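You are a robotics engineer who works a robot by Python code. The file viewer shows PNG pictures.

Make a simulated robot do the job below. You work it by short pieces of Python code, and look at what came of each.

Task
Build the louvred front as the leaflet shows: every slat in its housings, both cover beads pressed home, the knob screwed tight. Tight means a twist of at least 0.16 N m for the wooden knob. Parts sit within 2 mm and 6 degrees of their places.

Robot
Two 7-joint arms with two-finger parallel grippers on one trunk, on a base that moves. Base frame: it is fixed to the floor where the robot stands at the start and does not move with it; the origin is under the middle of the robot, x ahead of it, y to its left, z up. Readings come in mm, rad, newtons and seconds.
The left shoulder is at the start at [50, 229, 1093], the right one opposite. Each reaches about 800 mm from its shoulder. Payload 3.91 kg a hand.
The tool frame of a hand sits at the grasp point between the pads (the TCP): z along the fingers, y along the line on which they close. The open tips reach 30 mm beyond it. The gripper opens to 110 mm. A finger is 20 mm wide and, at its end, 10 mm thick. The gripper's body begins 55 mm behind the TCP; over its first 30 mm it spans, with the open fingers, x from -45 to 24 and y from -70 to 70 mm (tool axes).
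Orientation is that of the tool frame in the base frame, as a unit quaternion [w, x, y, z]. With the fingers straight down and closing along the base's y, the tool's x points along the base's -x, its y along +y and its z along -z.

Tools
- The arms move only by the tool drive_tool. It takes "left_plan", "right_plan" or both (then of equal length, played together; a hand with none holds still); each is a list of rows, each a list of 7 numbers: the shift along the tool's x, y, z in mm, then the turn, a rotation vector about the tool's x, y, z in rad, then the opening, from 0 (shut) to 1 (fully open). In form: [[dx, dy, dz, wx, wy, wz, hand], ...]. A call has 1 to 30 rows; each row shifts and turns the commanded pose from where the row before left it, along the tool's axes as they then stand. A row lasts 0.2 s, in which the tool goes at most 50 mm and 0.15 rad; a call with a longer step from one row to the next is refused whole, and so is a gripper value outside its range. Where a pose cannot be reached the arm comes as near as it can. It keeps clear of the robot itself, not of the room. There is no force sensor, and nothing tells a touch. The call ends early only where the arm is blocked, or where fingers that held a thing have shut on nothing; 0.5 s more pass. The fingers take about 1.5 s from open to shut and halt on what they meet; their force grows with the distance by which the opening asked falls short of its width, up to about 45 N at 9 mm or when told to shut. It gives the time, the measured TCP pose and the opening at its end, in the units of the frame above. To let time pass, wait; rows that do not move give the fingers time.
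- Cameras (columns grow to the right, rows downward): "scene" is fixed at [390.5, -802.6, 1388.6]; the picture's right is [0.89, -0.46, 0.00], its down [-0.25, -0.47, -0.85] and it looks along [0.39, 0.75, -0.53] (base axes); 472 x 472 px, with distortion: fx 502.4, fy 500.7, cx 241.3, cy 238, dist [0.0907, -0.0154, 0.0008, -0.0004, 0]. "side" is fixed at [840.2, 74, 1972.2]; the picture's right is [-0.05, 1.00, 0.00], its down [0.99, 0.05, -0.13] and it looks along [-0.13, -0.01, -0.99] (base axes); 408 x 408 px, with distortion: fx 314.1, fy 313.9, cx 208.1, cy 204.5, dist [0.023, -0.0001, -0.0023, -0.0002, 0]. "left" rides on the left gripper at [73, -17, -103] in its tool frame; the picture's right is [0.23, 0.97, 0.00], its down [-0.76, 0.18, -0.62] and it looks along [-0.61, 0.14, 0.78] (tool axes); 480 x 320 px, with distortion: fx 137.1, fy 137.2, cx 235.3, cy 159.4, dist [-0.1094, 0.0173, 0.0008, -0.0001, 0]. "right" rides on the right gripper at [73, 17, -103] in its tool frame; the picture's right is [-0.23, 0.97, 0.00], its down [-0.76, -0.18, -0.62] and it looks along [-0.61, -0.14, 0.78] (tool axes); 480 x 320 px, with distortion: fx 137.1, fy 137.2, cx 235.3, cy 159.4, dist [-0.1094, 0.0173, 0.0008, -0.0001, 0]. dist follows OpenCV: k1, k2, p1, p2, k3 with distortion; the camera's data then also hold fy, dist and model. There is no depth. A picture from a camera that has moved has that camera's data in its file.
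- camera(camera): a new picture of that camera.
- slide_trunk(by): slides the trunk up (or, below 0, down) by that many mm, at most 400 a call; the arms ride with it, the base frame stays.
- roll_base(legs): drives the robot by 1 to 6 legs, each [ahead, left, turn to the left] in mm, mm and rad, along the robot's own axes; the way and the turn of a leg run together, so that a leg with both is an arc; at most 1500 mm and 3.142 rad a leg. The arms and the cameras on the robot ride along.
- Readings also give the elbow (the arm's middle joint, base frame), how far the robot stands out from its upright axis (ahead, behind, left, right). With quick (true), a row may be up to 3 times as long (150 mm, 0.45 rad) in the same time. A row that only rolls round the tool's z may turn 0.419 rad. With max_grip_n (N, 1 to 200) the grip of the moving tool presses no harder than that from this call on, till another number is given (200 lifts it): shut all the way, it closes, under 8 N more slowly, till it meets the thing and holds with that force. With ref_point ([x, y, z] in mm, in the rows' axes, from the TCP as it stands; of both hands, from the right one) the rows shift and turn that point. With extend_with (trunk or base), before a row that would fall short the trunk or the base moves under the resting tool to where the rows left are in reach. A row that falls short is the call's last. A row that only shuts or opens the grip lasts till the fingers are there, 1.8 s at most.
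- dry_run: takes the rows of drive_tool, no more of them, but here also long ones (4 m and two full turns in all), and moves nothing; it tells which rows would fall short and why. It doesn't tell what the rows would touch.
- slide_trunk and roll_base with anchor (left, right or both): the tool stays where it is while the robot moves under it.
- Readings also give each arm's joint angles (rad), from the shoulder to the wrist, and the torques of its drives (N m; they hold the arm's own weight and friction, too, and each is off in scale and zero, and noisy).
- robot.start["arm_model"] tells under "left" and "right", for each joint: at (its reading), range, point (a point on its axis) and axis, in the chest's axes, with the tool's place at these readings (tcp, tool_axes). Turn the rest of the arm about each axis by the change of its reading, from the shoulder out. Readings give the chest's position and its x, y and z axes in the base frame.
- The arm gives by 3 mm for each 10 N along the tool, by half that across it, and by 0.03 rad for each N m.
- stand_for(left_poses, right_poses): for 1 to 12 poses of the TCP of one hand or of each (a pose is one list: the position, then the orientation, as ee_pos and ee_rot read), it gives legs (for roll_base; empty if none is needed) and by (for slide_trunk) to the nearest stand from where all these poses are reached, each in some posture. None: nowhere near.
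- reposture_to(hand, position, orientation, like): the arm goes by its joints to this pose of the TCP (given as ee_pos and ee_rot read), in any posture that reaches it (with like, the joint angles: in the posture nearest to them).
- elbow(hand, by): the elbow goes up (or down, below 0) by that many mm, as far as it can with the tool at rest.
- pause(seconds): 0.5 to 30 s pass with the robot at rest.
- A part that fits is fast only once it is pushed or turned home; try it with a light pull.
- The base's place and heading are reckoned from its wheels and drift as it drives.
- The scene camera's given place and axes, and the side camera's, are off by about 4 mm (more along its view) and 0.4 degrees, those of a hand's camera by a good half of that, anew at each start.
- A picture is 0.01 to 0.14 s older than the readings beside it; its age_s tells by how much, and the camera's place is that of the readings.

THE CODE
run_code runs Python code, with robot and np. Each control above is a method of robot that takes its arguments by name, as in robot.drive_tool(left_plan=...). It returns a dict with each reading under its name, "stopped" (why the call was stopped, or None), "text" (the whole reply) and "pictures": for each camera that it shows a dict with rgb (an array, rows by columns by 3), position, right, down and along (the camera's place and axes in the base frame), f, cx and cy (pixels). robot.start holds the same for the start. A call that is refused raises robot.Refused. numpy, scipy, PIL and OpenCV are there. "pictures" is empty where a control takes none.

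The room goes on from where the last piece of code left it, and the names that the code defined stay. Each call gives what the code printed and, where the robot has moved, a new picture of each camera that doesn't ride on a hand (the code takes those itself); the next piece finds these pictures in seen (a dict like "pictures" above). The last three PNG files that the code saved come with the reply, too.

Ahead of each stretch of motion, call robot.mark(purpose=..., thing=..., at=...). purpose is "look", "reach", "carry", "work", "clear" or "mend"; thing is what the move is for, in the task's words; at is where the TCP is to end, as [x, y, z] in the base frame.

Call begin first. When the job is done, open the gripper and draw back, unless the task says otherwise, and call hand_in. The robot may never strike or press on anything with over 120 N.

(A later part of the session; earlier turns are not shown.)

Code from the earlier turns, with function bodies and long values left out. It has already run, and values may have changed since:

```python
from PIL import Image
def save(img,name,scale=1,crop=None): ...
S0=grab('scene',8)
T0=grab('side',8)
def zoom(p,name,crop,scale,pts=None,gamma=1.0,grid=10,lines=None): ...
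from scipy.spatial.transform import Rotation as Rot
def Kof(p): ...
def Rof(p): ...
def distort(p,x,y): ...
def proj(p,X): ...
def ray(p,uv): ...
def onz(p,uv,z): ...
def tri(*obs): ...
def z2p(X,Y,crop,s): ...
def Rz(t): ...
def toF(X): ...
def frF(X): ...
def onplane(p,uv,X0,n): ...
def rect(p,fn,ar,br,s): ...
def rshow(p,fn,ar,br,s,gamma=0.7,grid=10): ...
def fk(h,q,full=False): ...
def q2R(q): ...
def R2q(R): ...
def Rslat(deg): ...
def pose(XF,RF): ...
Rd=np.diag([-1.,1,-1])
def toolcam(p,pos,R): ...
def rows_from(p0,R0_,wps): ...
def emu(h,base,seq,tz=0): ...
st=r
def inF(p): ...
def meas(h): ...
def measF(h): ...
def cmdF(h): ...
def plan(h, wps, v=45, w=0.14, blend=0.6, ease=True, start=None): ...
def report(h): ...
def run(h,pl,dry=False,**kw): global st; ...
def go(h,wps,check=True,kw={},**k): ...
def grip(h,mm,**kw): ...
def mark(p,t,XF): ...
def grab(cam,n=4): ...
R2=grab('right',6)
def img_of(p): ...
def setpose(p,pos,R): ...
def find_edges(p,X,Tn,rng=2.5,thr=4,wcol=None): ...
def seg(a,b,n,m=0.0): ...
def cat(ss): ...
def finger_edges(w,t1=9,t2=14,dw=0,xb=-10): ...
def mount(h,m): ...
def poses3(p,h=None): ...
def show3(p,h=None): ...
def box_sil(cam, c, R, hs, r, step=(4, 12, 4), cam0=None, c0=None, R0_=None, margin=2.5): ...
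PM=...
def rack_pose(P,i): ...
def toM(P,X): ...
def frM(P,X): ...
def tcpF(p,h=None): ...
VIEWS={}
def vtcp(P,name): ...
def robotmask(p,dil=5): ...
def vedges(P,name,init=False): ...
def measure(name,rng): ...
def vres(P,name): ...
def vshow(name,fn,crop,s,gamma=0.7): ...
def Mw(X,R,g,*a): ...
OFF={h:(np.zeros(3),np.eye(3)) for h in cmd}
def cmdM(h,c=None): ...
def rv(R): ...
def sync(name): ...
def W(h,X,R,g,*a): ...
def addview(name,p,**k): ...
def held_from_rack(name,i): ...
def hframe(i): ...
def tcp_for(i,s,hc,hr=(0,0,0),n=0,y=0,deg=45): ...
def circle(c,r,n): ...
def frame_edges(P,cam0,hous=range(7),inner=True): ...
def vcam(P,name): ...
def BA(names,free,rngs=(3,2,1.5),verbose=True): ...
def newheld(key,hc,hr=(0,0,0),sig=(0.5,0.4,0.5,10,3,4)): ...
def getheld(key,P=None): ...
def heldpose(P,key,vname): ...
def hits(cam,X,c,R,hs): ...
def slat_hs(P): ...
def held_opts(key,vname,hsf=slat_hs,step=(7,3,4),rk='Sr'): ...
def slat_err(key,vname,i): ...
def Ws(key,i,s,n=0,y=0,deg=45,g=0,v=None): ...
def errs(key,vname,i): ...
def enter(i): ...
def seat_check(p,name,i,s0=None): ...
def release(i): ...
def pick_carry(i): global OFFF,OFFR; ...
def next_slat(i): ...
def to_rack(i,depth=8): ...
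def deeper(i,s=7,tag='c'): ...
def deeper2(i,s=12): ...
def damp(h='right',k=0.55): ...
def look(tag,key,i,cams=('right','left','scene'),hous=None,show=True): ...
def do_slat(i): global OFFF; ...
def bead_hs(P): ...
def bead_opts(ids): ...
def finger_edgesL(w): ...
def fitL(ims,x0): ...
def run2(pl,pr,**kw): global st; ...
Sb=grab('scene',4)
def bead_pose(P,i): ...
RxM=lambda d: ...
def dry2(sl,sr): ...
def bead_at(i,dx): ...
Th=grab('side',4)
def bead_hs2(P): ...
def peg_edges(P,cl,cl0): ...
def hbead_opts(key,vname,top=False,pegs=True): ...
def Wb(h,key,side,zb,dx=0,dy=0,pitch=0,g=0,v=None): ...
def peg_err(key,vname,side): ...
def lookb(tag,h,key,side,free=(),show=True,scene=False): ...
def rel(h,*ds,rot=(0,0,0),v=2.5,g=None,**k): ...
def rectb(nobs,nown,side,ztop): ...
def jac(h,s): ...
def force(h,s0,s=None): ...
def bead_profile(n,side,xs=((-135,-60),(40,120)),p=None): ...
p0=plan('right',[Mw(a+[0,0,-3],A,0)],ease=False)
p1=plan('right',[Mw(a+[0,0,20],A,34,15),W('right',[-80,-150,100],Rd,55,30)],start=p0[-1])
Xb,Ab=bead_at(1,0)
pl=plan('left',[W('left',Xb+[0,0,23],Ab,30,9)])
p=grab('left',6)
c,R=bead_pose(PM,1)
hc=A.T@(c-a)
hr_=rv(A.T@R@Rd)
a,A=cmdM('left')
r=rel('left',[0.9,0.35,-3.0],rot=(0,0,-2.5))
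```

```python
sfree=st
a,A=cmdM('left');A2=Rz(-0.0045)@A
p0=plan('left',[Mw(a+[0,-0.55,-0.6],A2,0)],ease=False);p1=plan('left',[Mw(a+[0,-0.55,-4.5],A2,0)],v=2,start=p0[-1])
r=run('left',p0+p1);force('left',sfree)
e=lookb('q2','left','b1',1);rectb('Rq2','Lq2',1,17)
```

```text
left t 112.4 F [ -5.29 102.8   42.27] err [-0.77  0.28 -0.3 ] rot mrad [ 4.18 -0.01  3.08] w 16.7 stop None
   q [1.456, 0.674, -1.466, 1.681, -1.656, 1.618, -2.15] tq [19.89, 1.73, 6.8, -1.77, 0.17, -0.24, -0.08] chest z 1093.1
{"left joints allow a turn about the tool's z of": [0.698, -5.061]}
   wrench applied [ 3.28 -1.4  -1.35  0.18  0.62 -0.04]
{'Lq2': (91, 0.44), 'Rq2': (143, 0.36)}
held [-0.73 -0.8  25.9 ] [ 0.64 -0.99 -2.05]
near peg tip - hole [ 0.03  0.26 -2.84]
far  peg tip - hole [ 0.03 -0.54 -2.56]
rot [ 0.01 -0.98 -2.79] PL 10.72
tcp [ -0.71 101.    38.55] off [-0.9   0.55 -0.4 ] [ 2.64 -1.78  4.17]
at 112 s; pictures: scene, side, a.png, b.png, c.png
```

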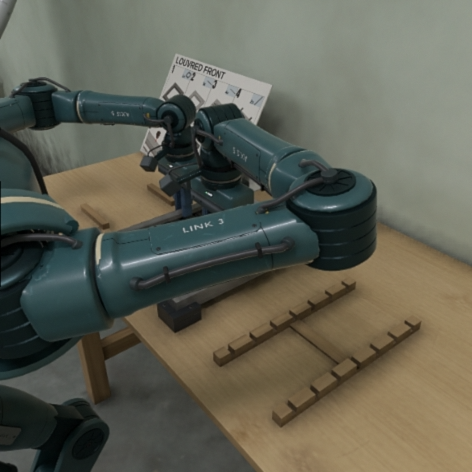

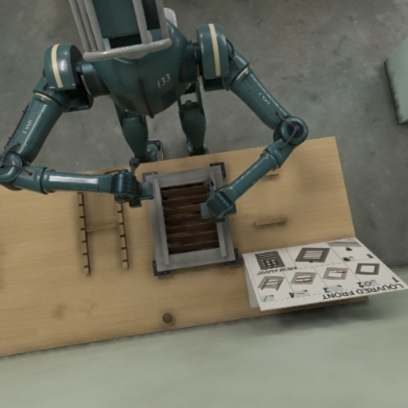

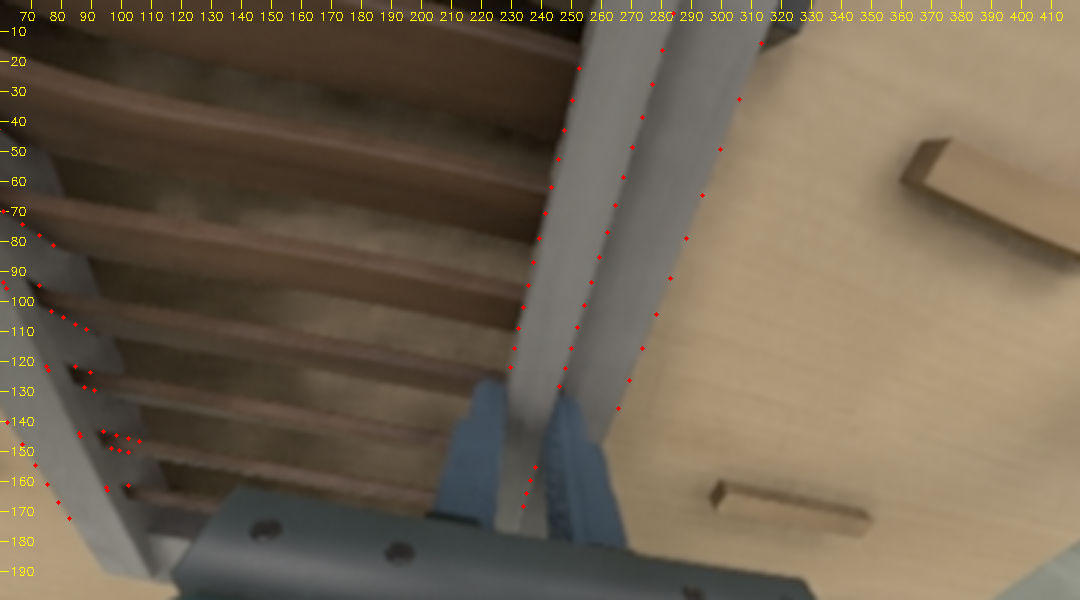

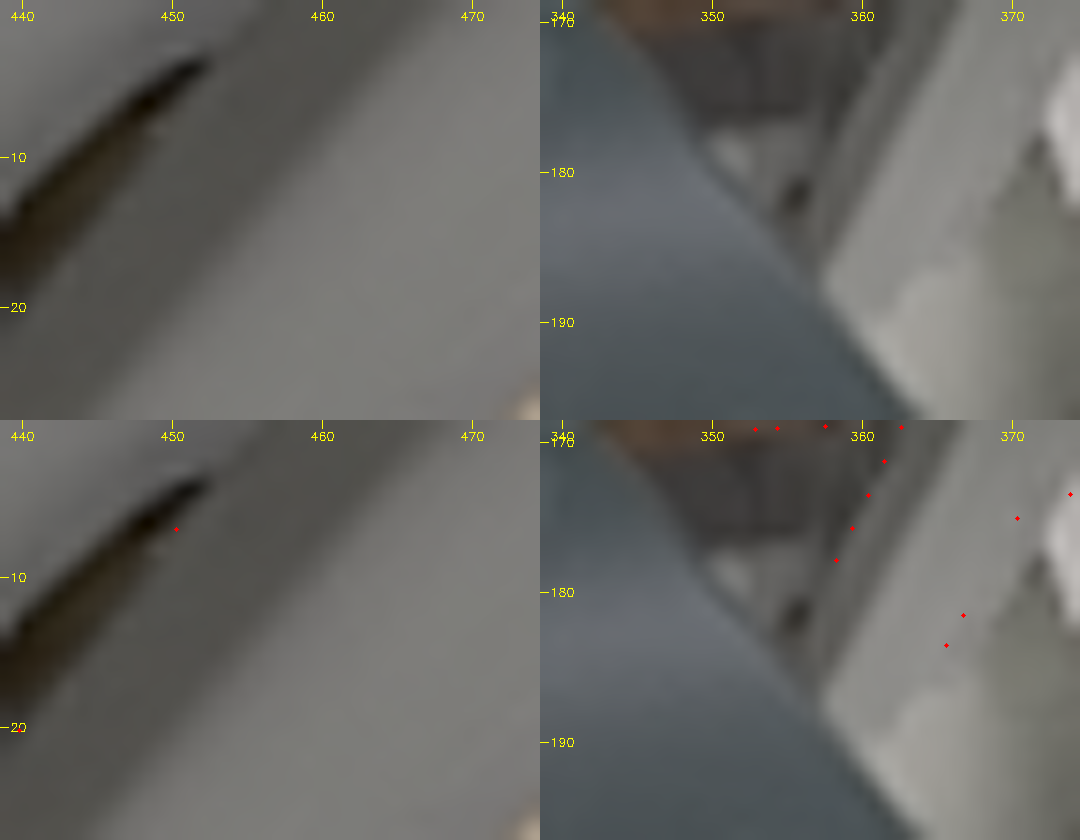

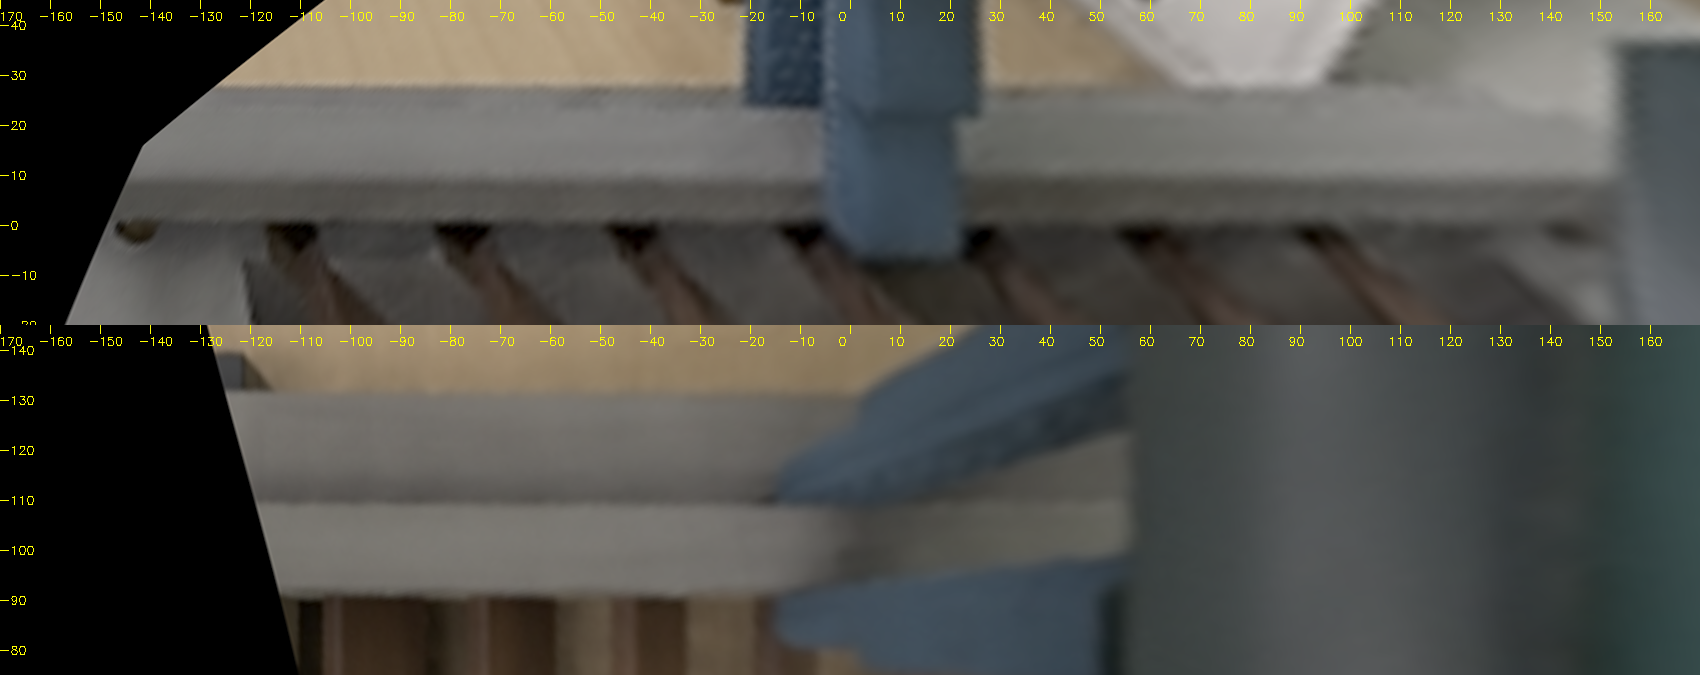

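```python
mark('work','second cover bead',Wb('left','b1',1,0)[0])
r=rel('left',[0,0,-24],v=3.5);force('left',sfree)
e=lookb('q3','left','b1',1);rectb('Rq3','Lq3',1,9);bead_profile('Rq3',1)
```

```text
left t 114.3 F [ -5.29 103.31  34.27] err [-0.77  0.79 15.7 ] rot mrad [-0.   -1.58  5.07] w 16.7 stop None
   q [1.438, 0.672, -1.47, 1.674, -1.67, 1.6, -2.157] tq [0.8, 1.13, -2.72, -2.76, -0.76, -2.31, -0.08] chest z 1094.3
{"left joints allow a turn about the tool's z of": [0.698, -5.236]}
   wrench applied [  4.16  -2.73 -43.11  -0.91  -1.12  -0.04]
{'Lq3': (77, 0.28), 'Rq3': (121, 0.25)}
held [-0.73 -0.76 25.74] [ 0.3   0.87 -2.28]
near peg tip - hole [-0.36  0.21 -9.99]
far  peg tip - hole [-0.36 -0.66 -9.73]
rot [-0.14 -0.92 -3.06] PL 10.72
tcp [ -1.15 100.88  31.22] off [-1.34  0.43 16.27] [ 2.14 -3.58  3.66]
Rq3 [[(39.1, 0.2), (32.6, 0.2), (30.2, 0.4), (28.3, -2.1), (26.4, 0.3), (2.1, -1.3), (-5.9, -0.3)], [(38.3, -0.2), (33.7, -0.2), (28.7, -0.5), (2.1, -1.3), (-7.0, -0.5)]]
at 114 s; pictures: scene, side, a.png, b.png, c.png
```

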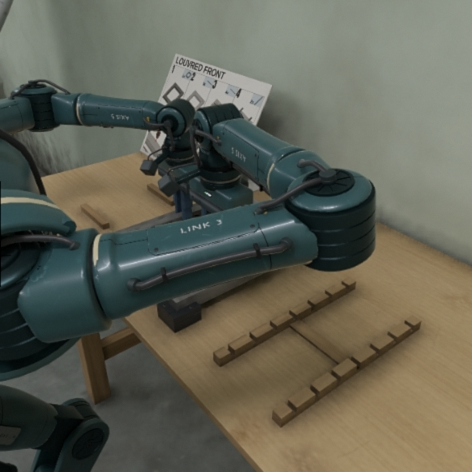

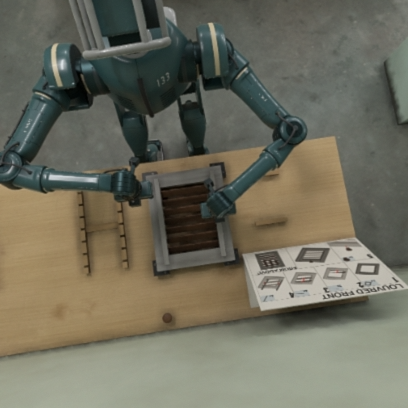

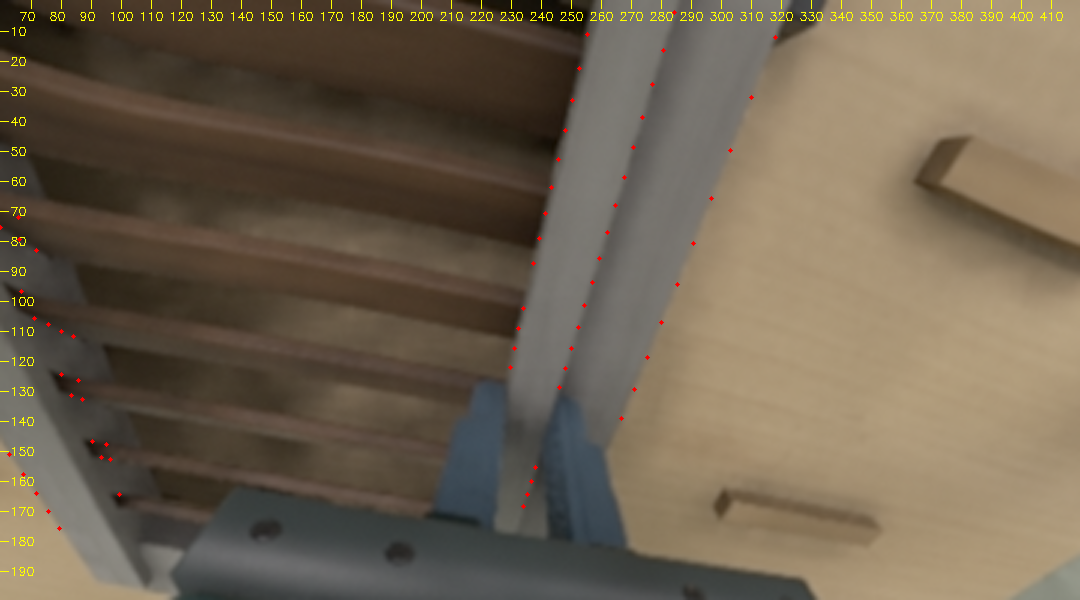

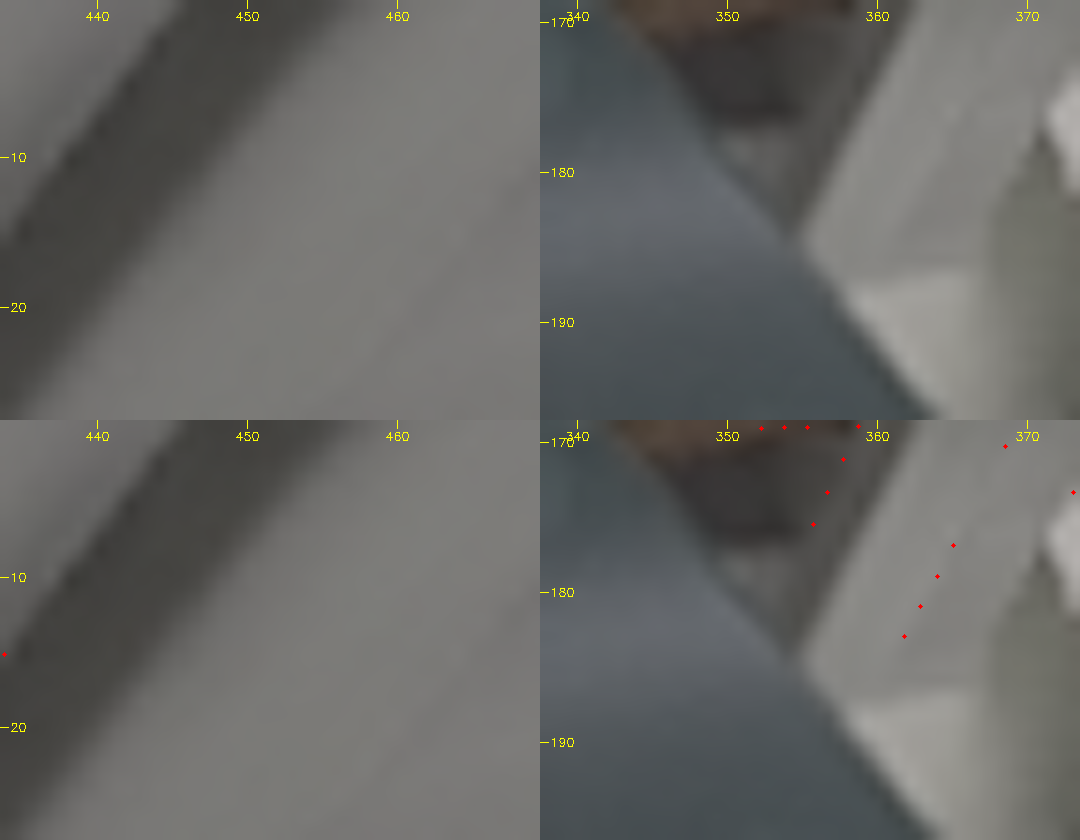

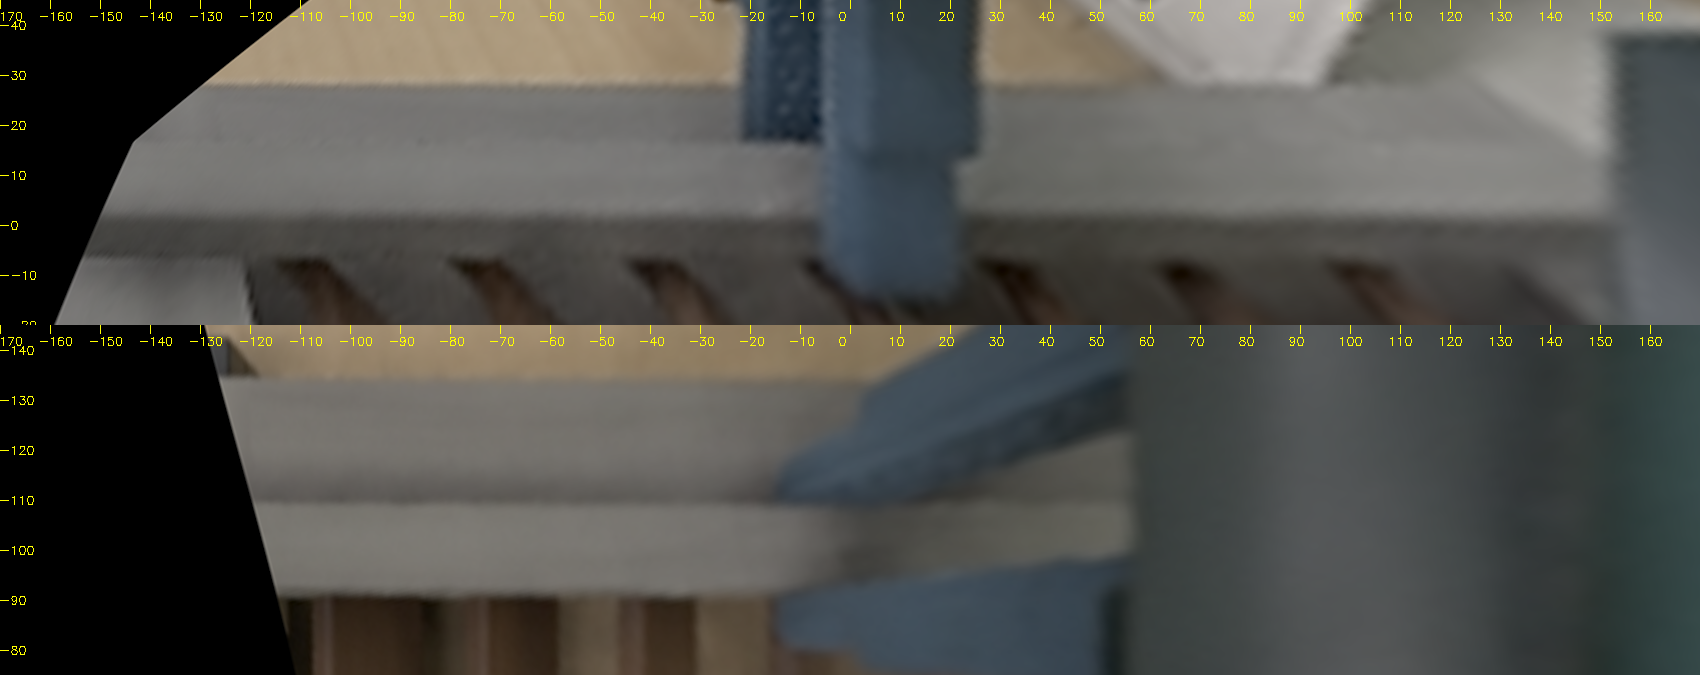

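```python
r=rel('left',[0,0,19.5],v=6);force('left',sfree)
Rq4=grab('right',6);addview('Rq4',Rq4);BA(['Rq4'],[],(2,1.3),2);bead_profile('Rq4',1)
Image.fromarray(rshow(vcam(PM,'Rq4'),lambda A,B:np.stack([A,A*0+100.35,B],-1),(-170,170),(45,-20),5)).save('a.png')
# stud and knob, from earlier views
ims=[]
for n in('S0','Rc6','Rc5','RW','LB0','LC0'):
    c=vcam(PM,n);o=np.array([147.5,0,0]);d=(o-c['position'])*[1,1,0];d/=np.linalg.norm(d);t_=np.array([d[1],-d[0],0])
    ims.append(rshow(c,lambda A,B:o+A[...,None]*t_+B[...,None]*np.array([0,0,1.]),(-12,12),(22,-8),11,gamma=1,grid=5));print(n,t_,(c['position'][2])/np.linalg.norm((o-c['position'])[:2]))
Image.fromarray(np.hstack(ims)).save('b.png')
ims=[]
for n in('S0','Rc6','Rc5','LB0'):
    c=vcam(PM,n);o=np.array([338.5,-126.5,0]);d=(o-c['position'])*[1,1,0];d/=np.linalg.norm(d);t_=np.array([d[1],-d[0],0])
    ims.append(rshow(c,lambda A,B:o+A[...,None]*t_+B[...,None]*np.array([0,0,1.]),(-25,25),(0,-62),8,gamma=0.8,grid=5));print(n,t_,(c['position'][2]+30)/np.linalg.norm((o-c['position'])[:2]))
Image.fromarray(np.hstack(ims)).save('c.png')
```

```text
left t 115.7 F [ -5.19 103.29  34.27] err [-0.67  0.77 -3.8 ] rot mrad [2.19 0.2  3.08] w 16.7 stop None
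   q [1.442, 0.675, -1.47, 1.684, -1.67, 1.604, -2.149] tq [25.2, 1.11, 9.37, -1.69, 0.23, -0.24, -0.09] chest z 1092.9
{"left joints allow a turn about the tool's z of": [0.698, -5.236]}
   wrench applied [ 5.47 -3.12  8.49  0.51  1.08 -0.05]
{'Rq4': (123, 0.54)}
Rq4 [[(38.5, 0.2), (33.1, 0.2), (30.1, 0.4), (28.2, -2.1), (26.3, 0.2), (2.1, -1.2), (-6.0, -0.4)], [(28.2, -0.5), (1.8, -1.4), (-7.5, -0.4)]]
S0 [ 0.74 -0.67  0.  ] 0.5612402925312666
Rc6 [-0.45 -0.89  0.  ] 0.6865044482375725
Rc5 [-0.38 -0.93  0.  ] 0.5758400544851575
RW [ 0.87 -0.49  0.  ] 0.587735158860641
LB0 [-0.69 -0.72  0.  ] 0.3869184913064758
LC0 [-0.77 -0.64  0.  ] 0.31468670671896304
S0 [ 0.58 -0.81  0.  ] 0.5584951128379961
Rc6 [-0.51 -0.86  0.  ] 0.35971849570831355
Rc5 [-0.48 -0.88  0.  ] 0.33479674296081247
LB0 [-0.64 -0.77  0.  ] 0.2878007511540591
at 116 s; pictures: scene, side, a.png, b.png, c.png
```

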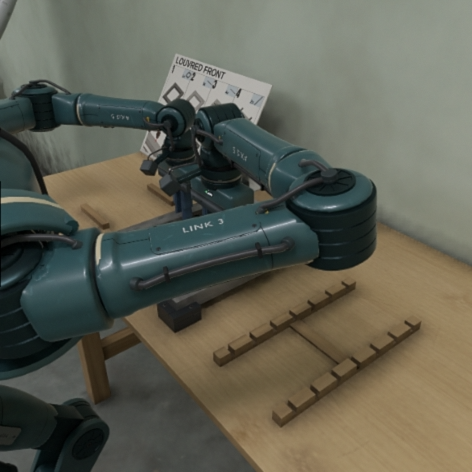

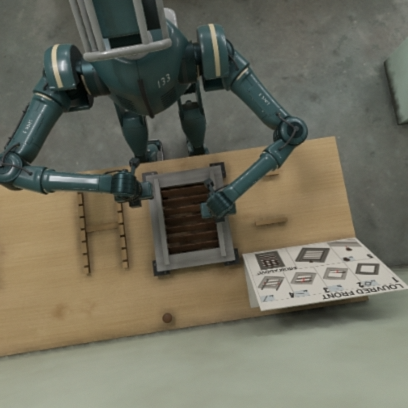

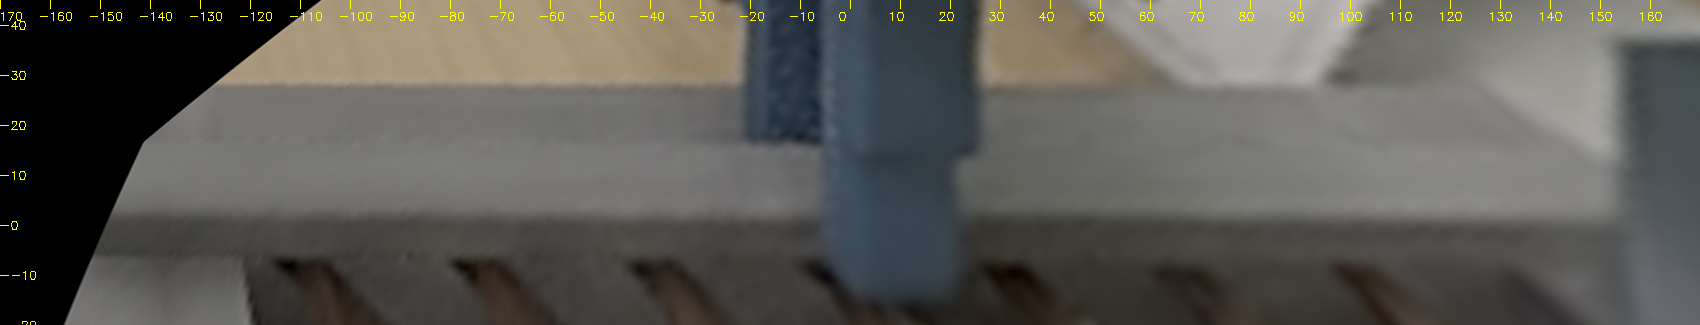

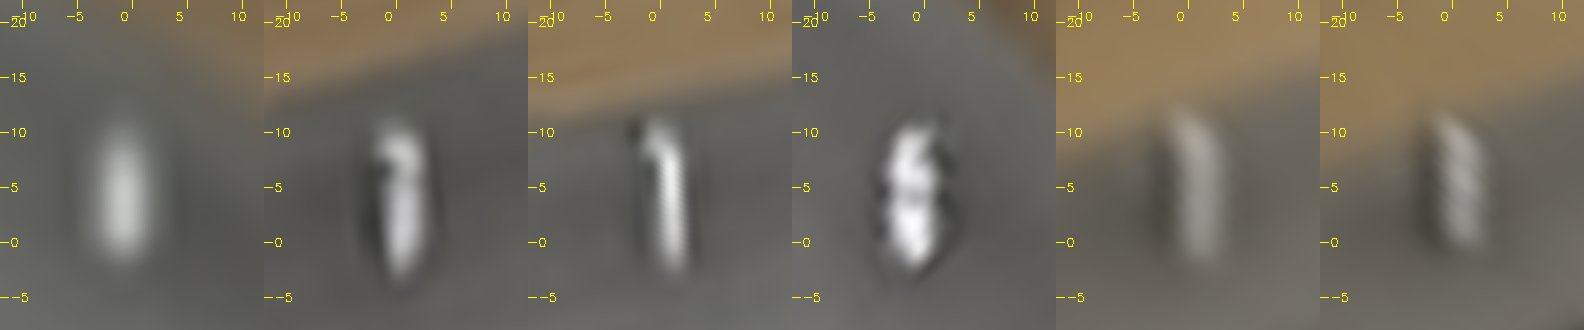

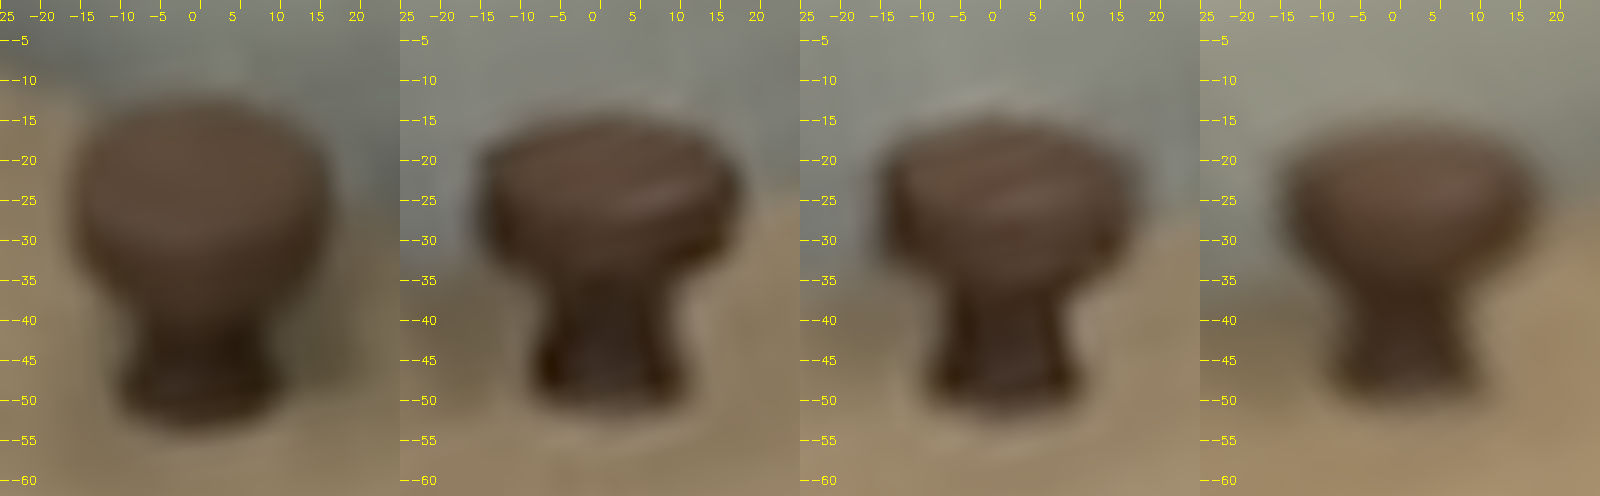

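```python
zoom(VIEWS['Sc6']['p'],'a.png',(0,180,260,472),4,gamma=0.45)
zoom(R2,'b.png',(0,0,200,180),6,gamma=0.5)
Tn=grab('side',4);zoom(Tn,'c.png',(60,20,260,190),7,gamma=0.5)
cT=vcam(PM,'T0')
print('front edge',onz(cT,(100,169),-48),onz(cT,(300,141),-48),'back edge',onz(cT,(170,329.5),-48))
print(toM(PM,toF(st['chest position'])),st['robot x, y, heading'])
```

```text
front edge [-236.2  -313.18  -48.  ] [-230.85  459.27  -48.  ] back edge [ 386.76 -127.4   -48.  ]
[-481.26  -67.06  244.26] [281.0, -158.7, 0.204]
at 116 s; pictures: a.png, b.png, c.png
```

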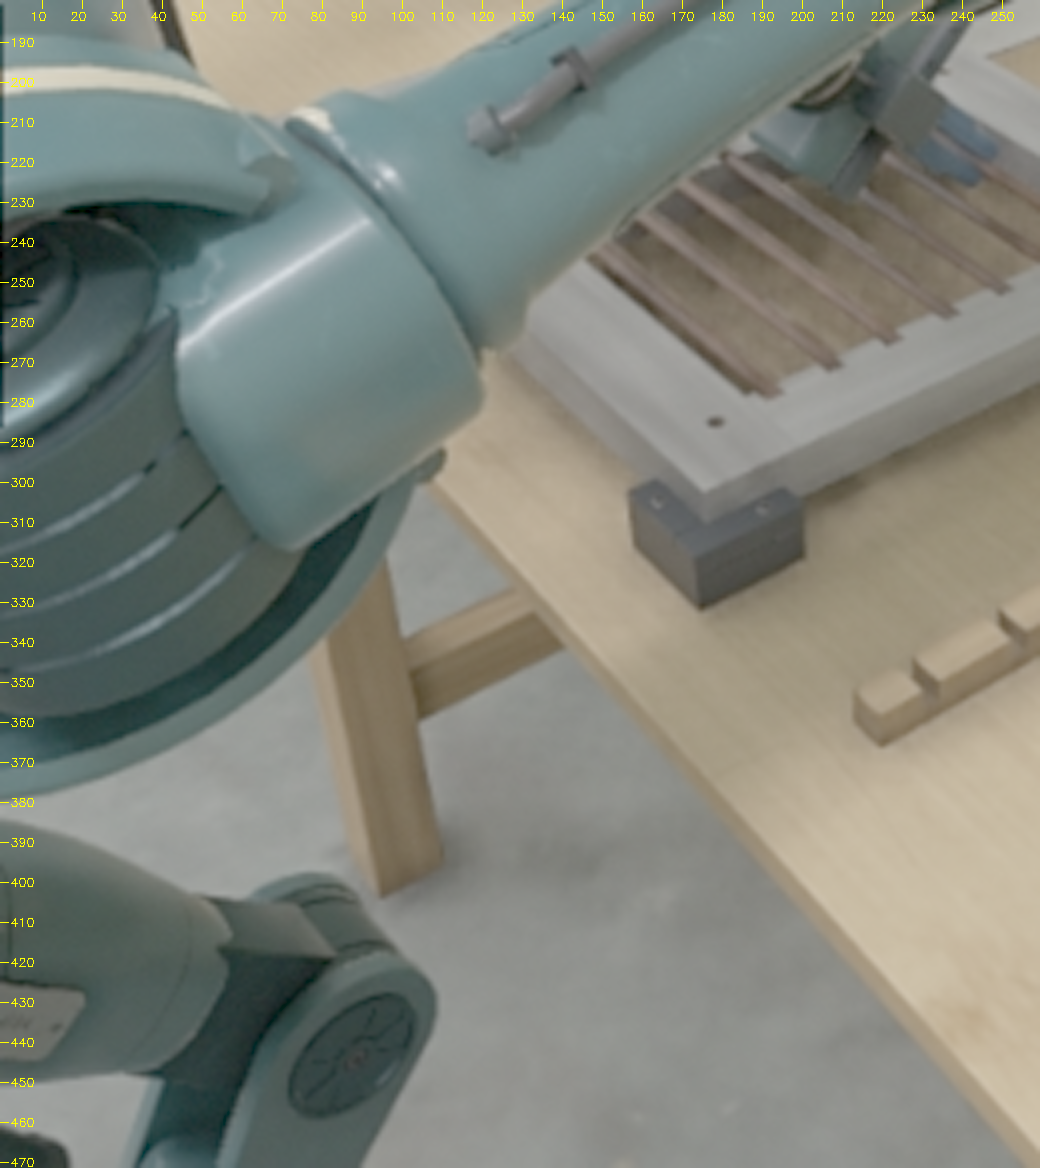

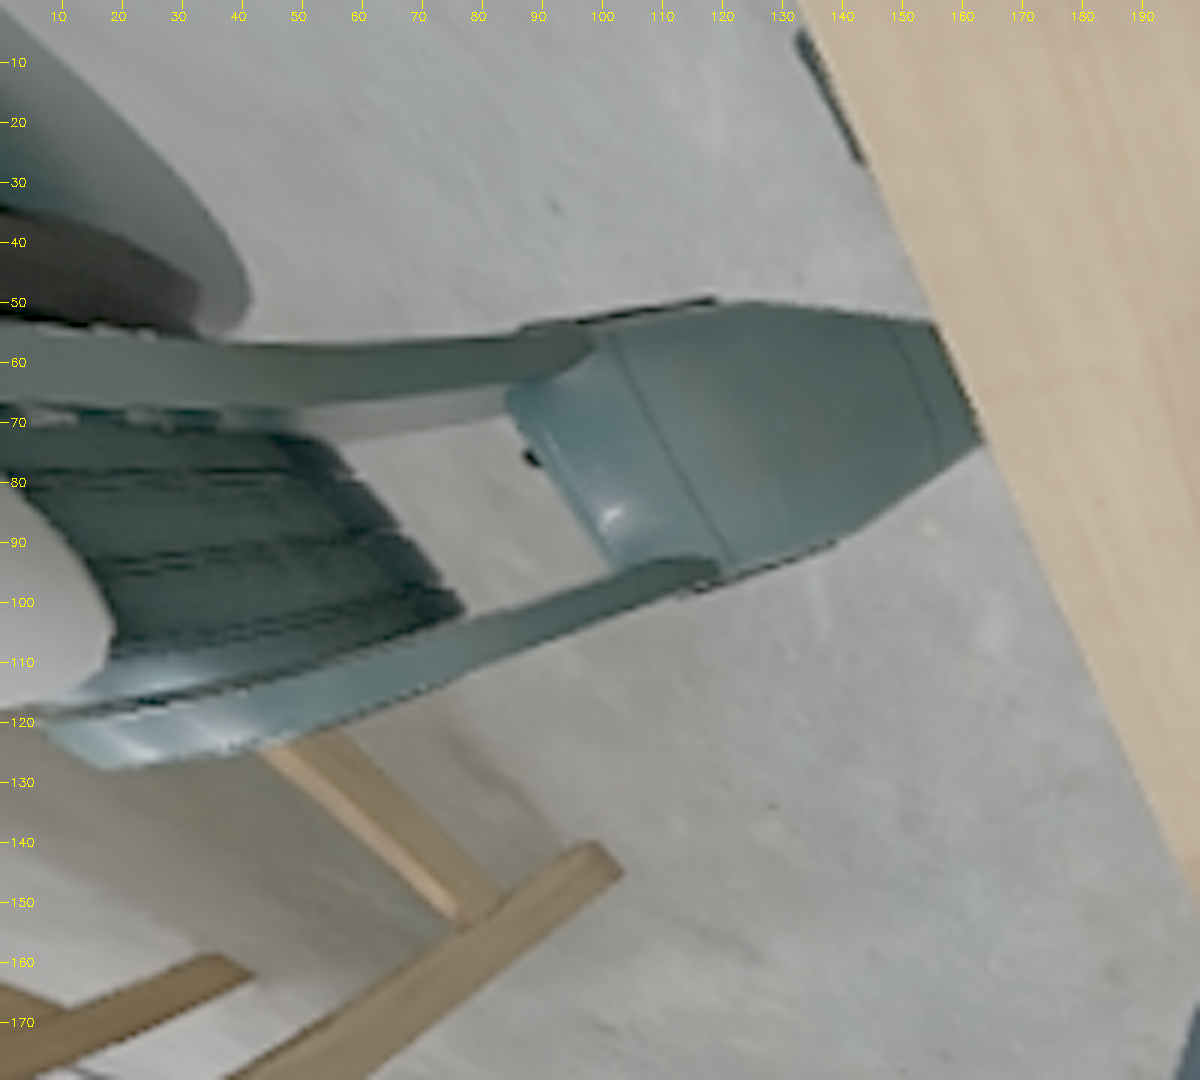

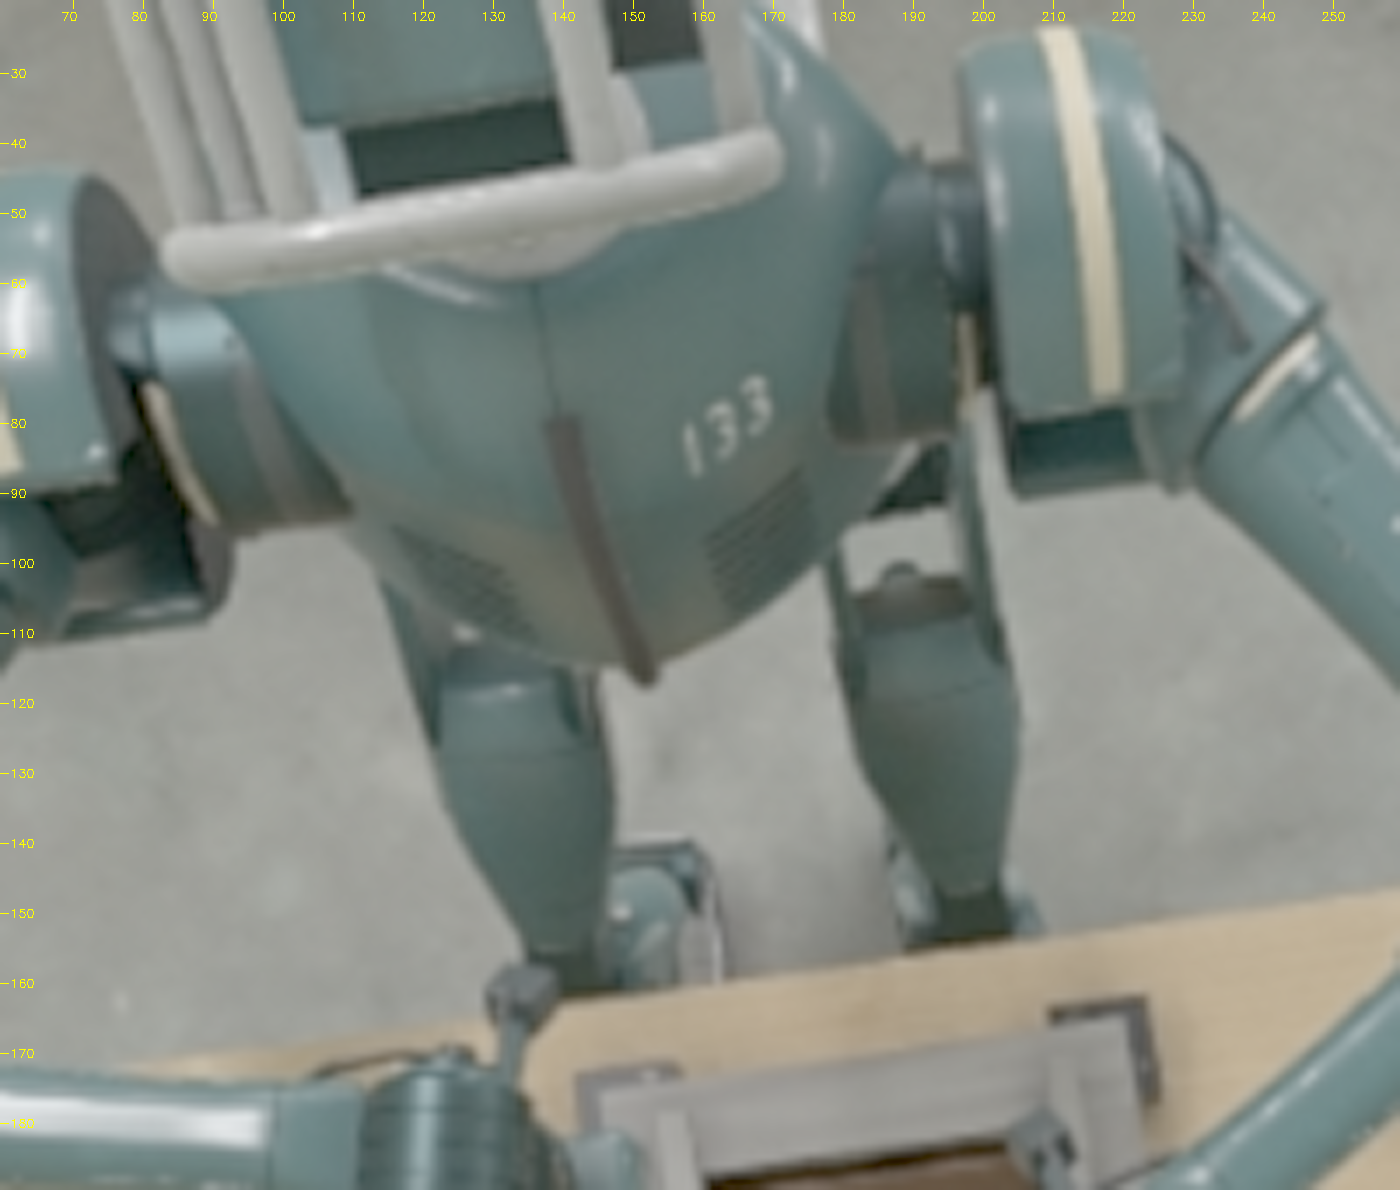

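```python
def inrobot(p,xy,h):
    return setpose(p,(p['position']-[xy[0],xy[1],0])@Rz(h),Rz(h).T@Rof(p))
b1=(276.3,-158.8)
T0r=inrobot(T0,(0,0),0);Tnr=inrobot(Tn,b1,0.2045);R2r=inrobot(R2,b1,0.2045);Scr=inrobot(VIEWS['Sc6']['p'],b1,0.2045)
print('R bump',tri((T0r,(175,48)),(R2r,(88,76))))
print('L bump',tri((T0r,(229,50.5)),(Tnr,(188.5,100.5))))
print('R yoke lower end',tri((T0r,(161.5,61)),(R2r,(119,95))))
print('R hip drum bottom',tri((T0r,(165,38)),(R2r,(77,101))))
print('R yoke top',tri((T0r,(159,15)),(R2r,(15,125))))
print('chest',tri((T0r,(196,39)),(Tnr,(152,117.5))))
print('pelvis',tri((T0r,(200,44)),(R2r,(25,30))))
print('chest stripe top',onplane(Tnr,(140,79),np.zeros(3),np.array([0,1.,0])))
for uv in [(0,120),(15,127),(40,125),(70,115),(100,103),(119,97)]: print(uv,onplane(R2r,uv,np.array([0,-180,0]),np.array([0,1.,0])))
for uv in [(5,0),(20,18),(35,35),(41,50)]: print(uv,onplane(R2r,uv,np.array([0,-20,0]),np.array([0,1.,0])))
```

```text
R bump (array([ -21.59, -115.67,  661.43]), [array([1.01, 1.44]), array([-1.05,  2.61])])
L bump (array([-65.78, 123.4 , 606.45]), [array([0.14, 0.03]), array([-0.14, -0.01])])
R yoke lower end (array([  36.52, -176.51,  661.31]), [array([-0., -0.]), array([ 0., -0.])])
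R hip drum bottom (array([ -34.1 , -156.54,  715.37]), [array([0.41, 0.34]), array([0.01, 0.9 ])])
R yoke top (array([ -60.68, -168.42,  815.76]), [array([0.45, 0.24]), array([0.73, 1.09])])
chest (array([ 174.36,   -1.24, 1019.86]), [array([-0.03, -0.01]), array([0.03, 0.  ])])
pelvis (array([-67.5 , -14.85, 649.63]), [array([-0.79, -1.31]), array([ 0.82, -2.95])])
chest stripe top [ 133.87    0.   1177.68]
(0, 120) [ 298.12 -180.    991.56]
(15, 127) [ 251.52 -180.    968.78]
(40, 125) [ 175.59 -180.    921.11]
(70, 115) [ 167.57 -180.    890.29]
(100, 103) [ 172.32 -180.    852.72]
(119, 97) [ -70.66 -180.    544.99]
(5, 0) [  7.01 -20.   704.06]
(20, 18) [-28.7  -20.   677.99]
(35, 35) [-77.64 -20.   639.37]
(41, 50) [-153.88  -20.    592.09]
at 116 s; pictures: none, as the robot has not moved
```

```python
zoom(T0,'a.png',(340,230,408,320),10,gamma=0.6)
zoom(S0,'b.png',(0,100,90,200),10,gamma=0.6)
cL=vcam(PM,'L1')
Image.fromarray(rshow(cL,lambda A,B:np.stack([B,A,A*0-848.6],-1),(1200,3000),(-100,900),0.7,grid=100)).save('c.png')
```

```text
at 116 s; pictures: a.png, b.png, c.png
```

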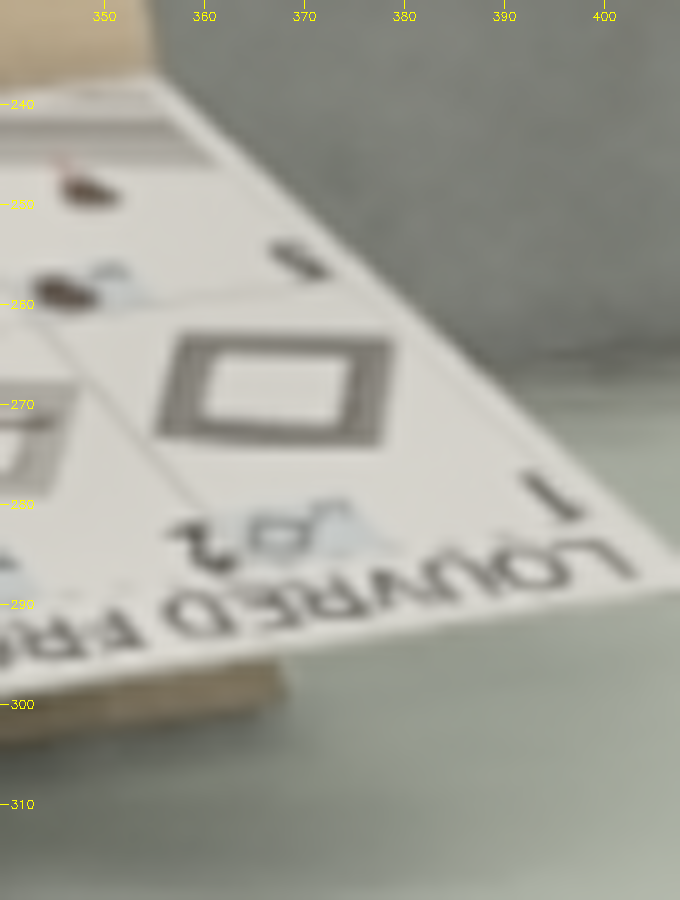

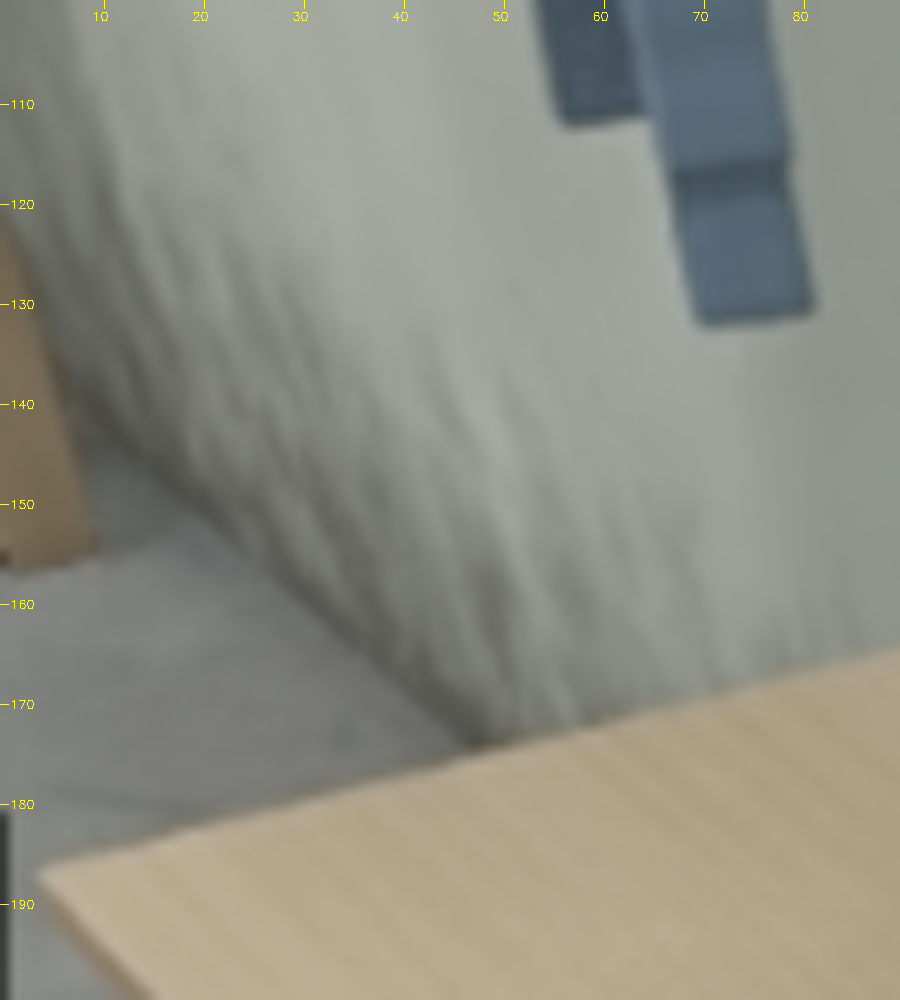

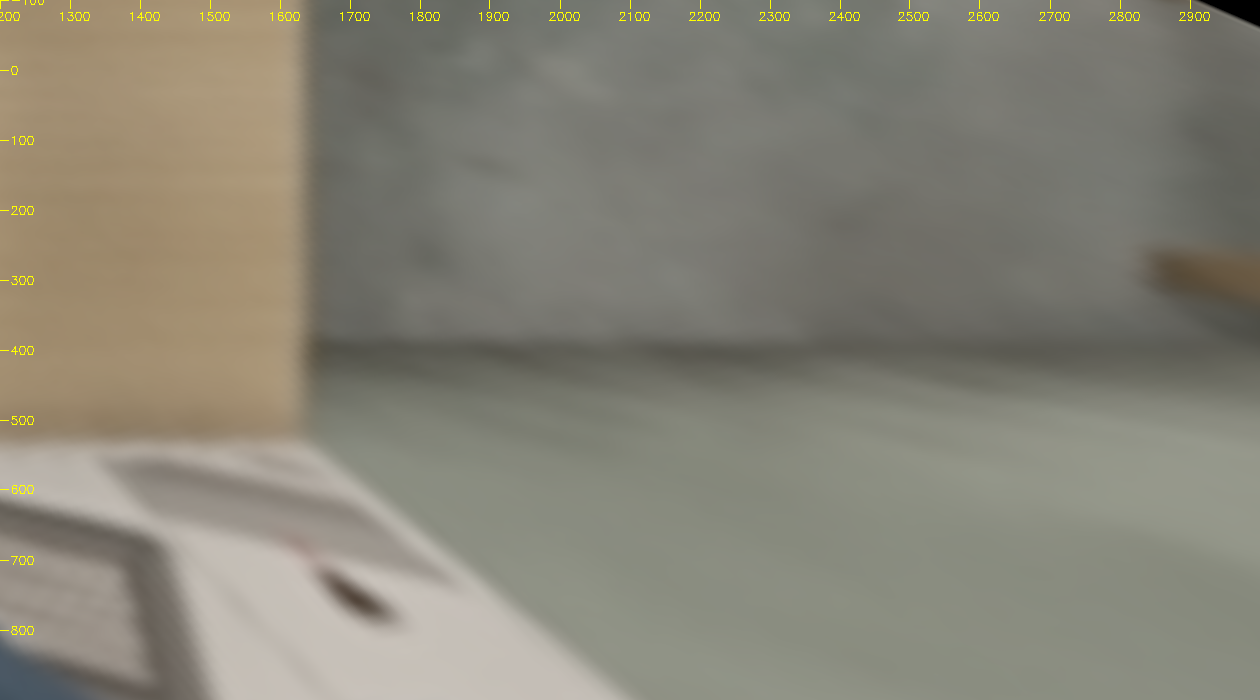

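```python
cS=vcam(PM,'S0')
print(onz(cT,(400,265),-848.6),onz(cS,(46.5,174),-848.6),onz(cS,(30,159.5),-848.6),onz(cS,(20,150.5),-848.6))
# wrist outline from the handover picture (left hand horizontal, seen from above)
c=setpose(Th,cT['position'],Rof(cT));aL,AL_=vtcp(PM,'Lh')
Image.fromarray(rshow(c,lambda A,B:aL+np.stack([A,A*0,B],-1)@AL_.T,(120,-80),(-260,40),3.5,grid=20)).save('a.png')
c=setpose(Sb,cS['position'],Rof(cS));aL,AL_=vtcp(PM,'LB0')
d=(aL-c['position'])*[1,1,0];d/=np.linalg.norm(d);t_=np.array([d[1],-d[0],0])
Image.fromarray(rshow(c,lambda A,B:aL+A[...,None]*t_+B[...,None]*np.array([0,0,1.]),(-120,80),(260,-40),3.5,grid=20)).save('b.png')
```

```text
[ 407.17 1188.07 -848.6 ] [ 393.61 2390.48 -848.6 ] [ 394.44 2682.99 -848.6 ] [ 396.38 2880.45 -848.6 ]
at 116 s; pictures: a.png, b.png
```

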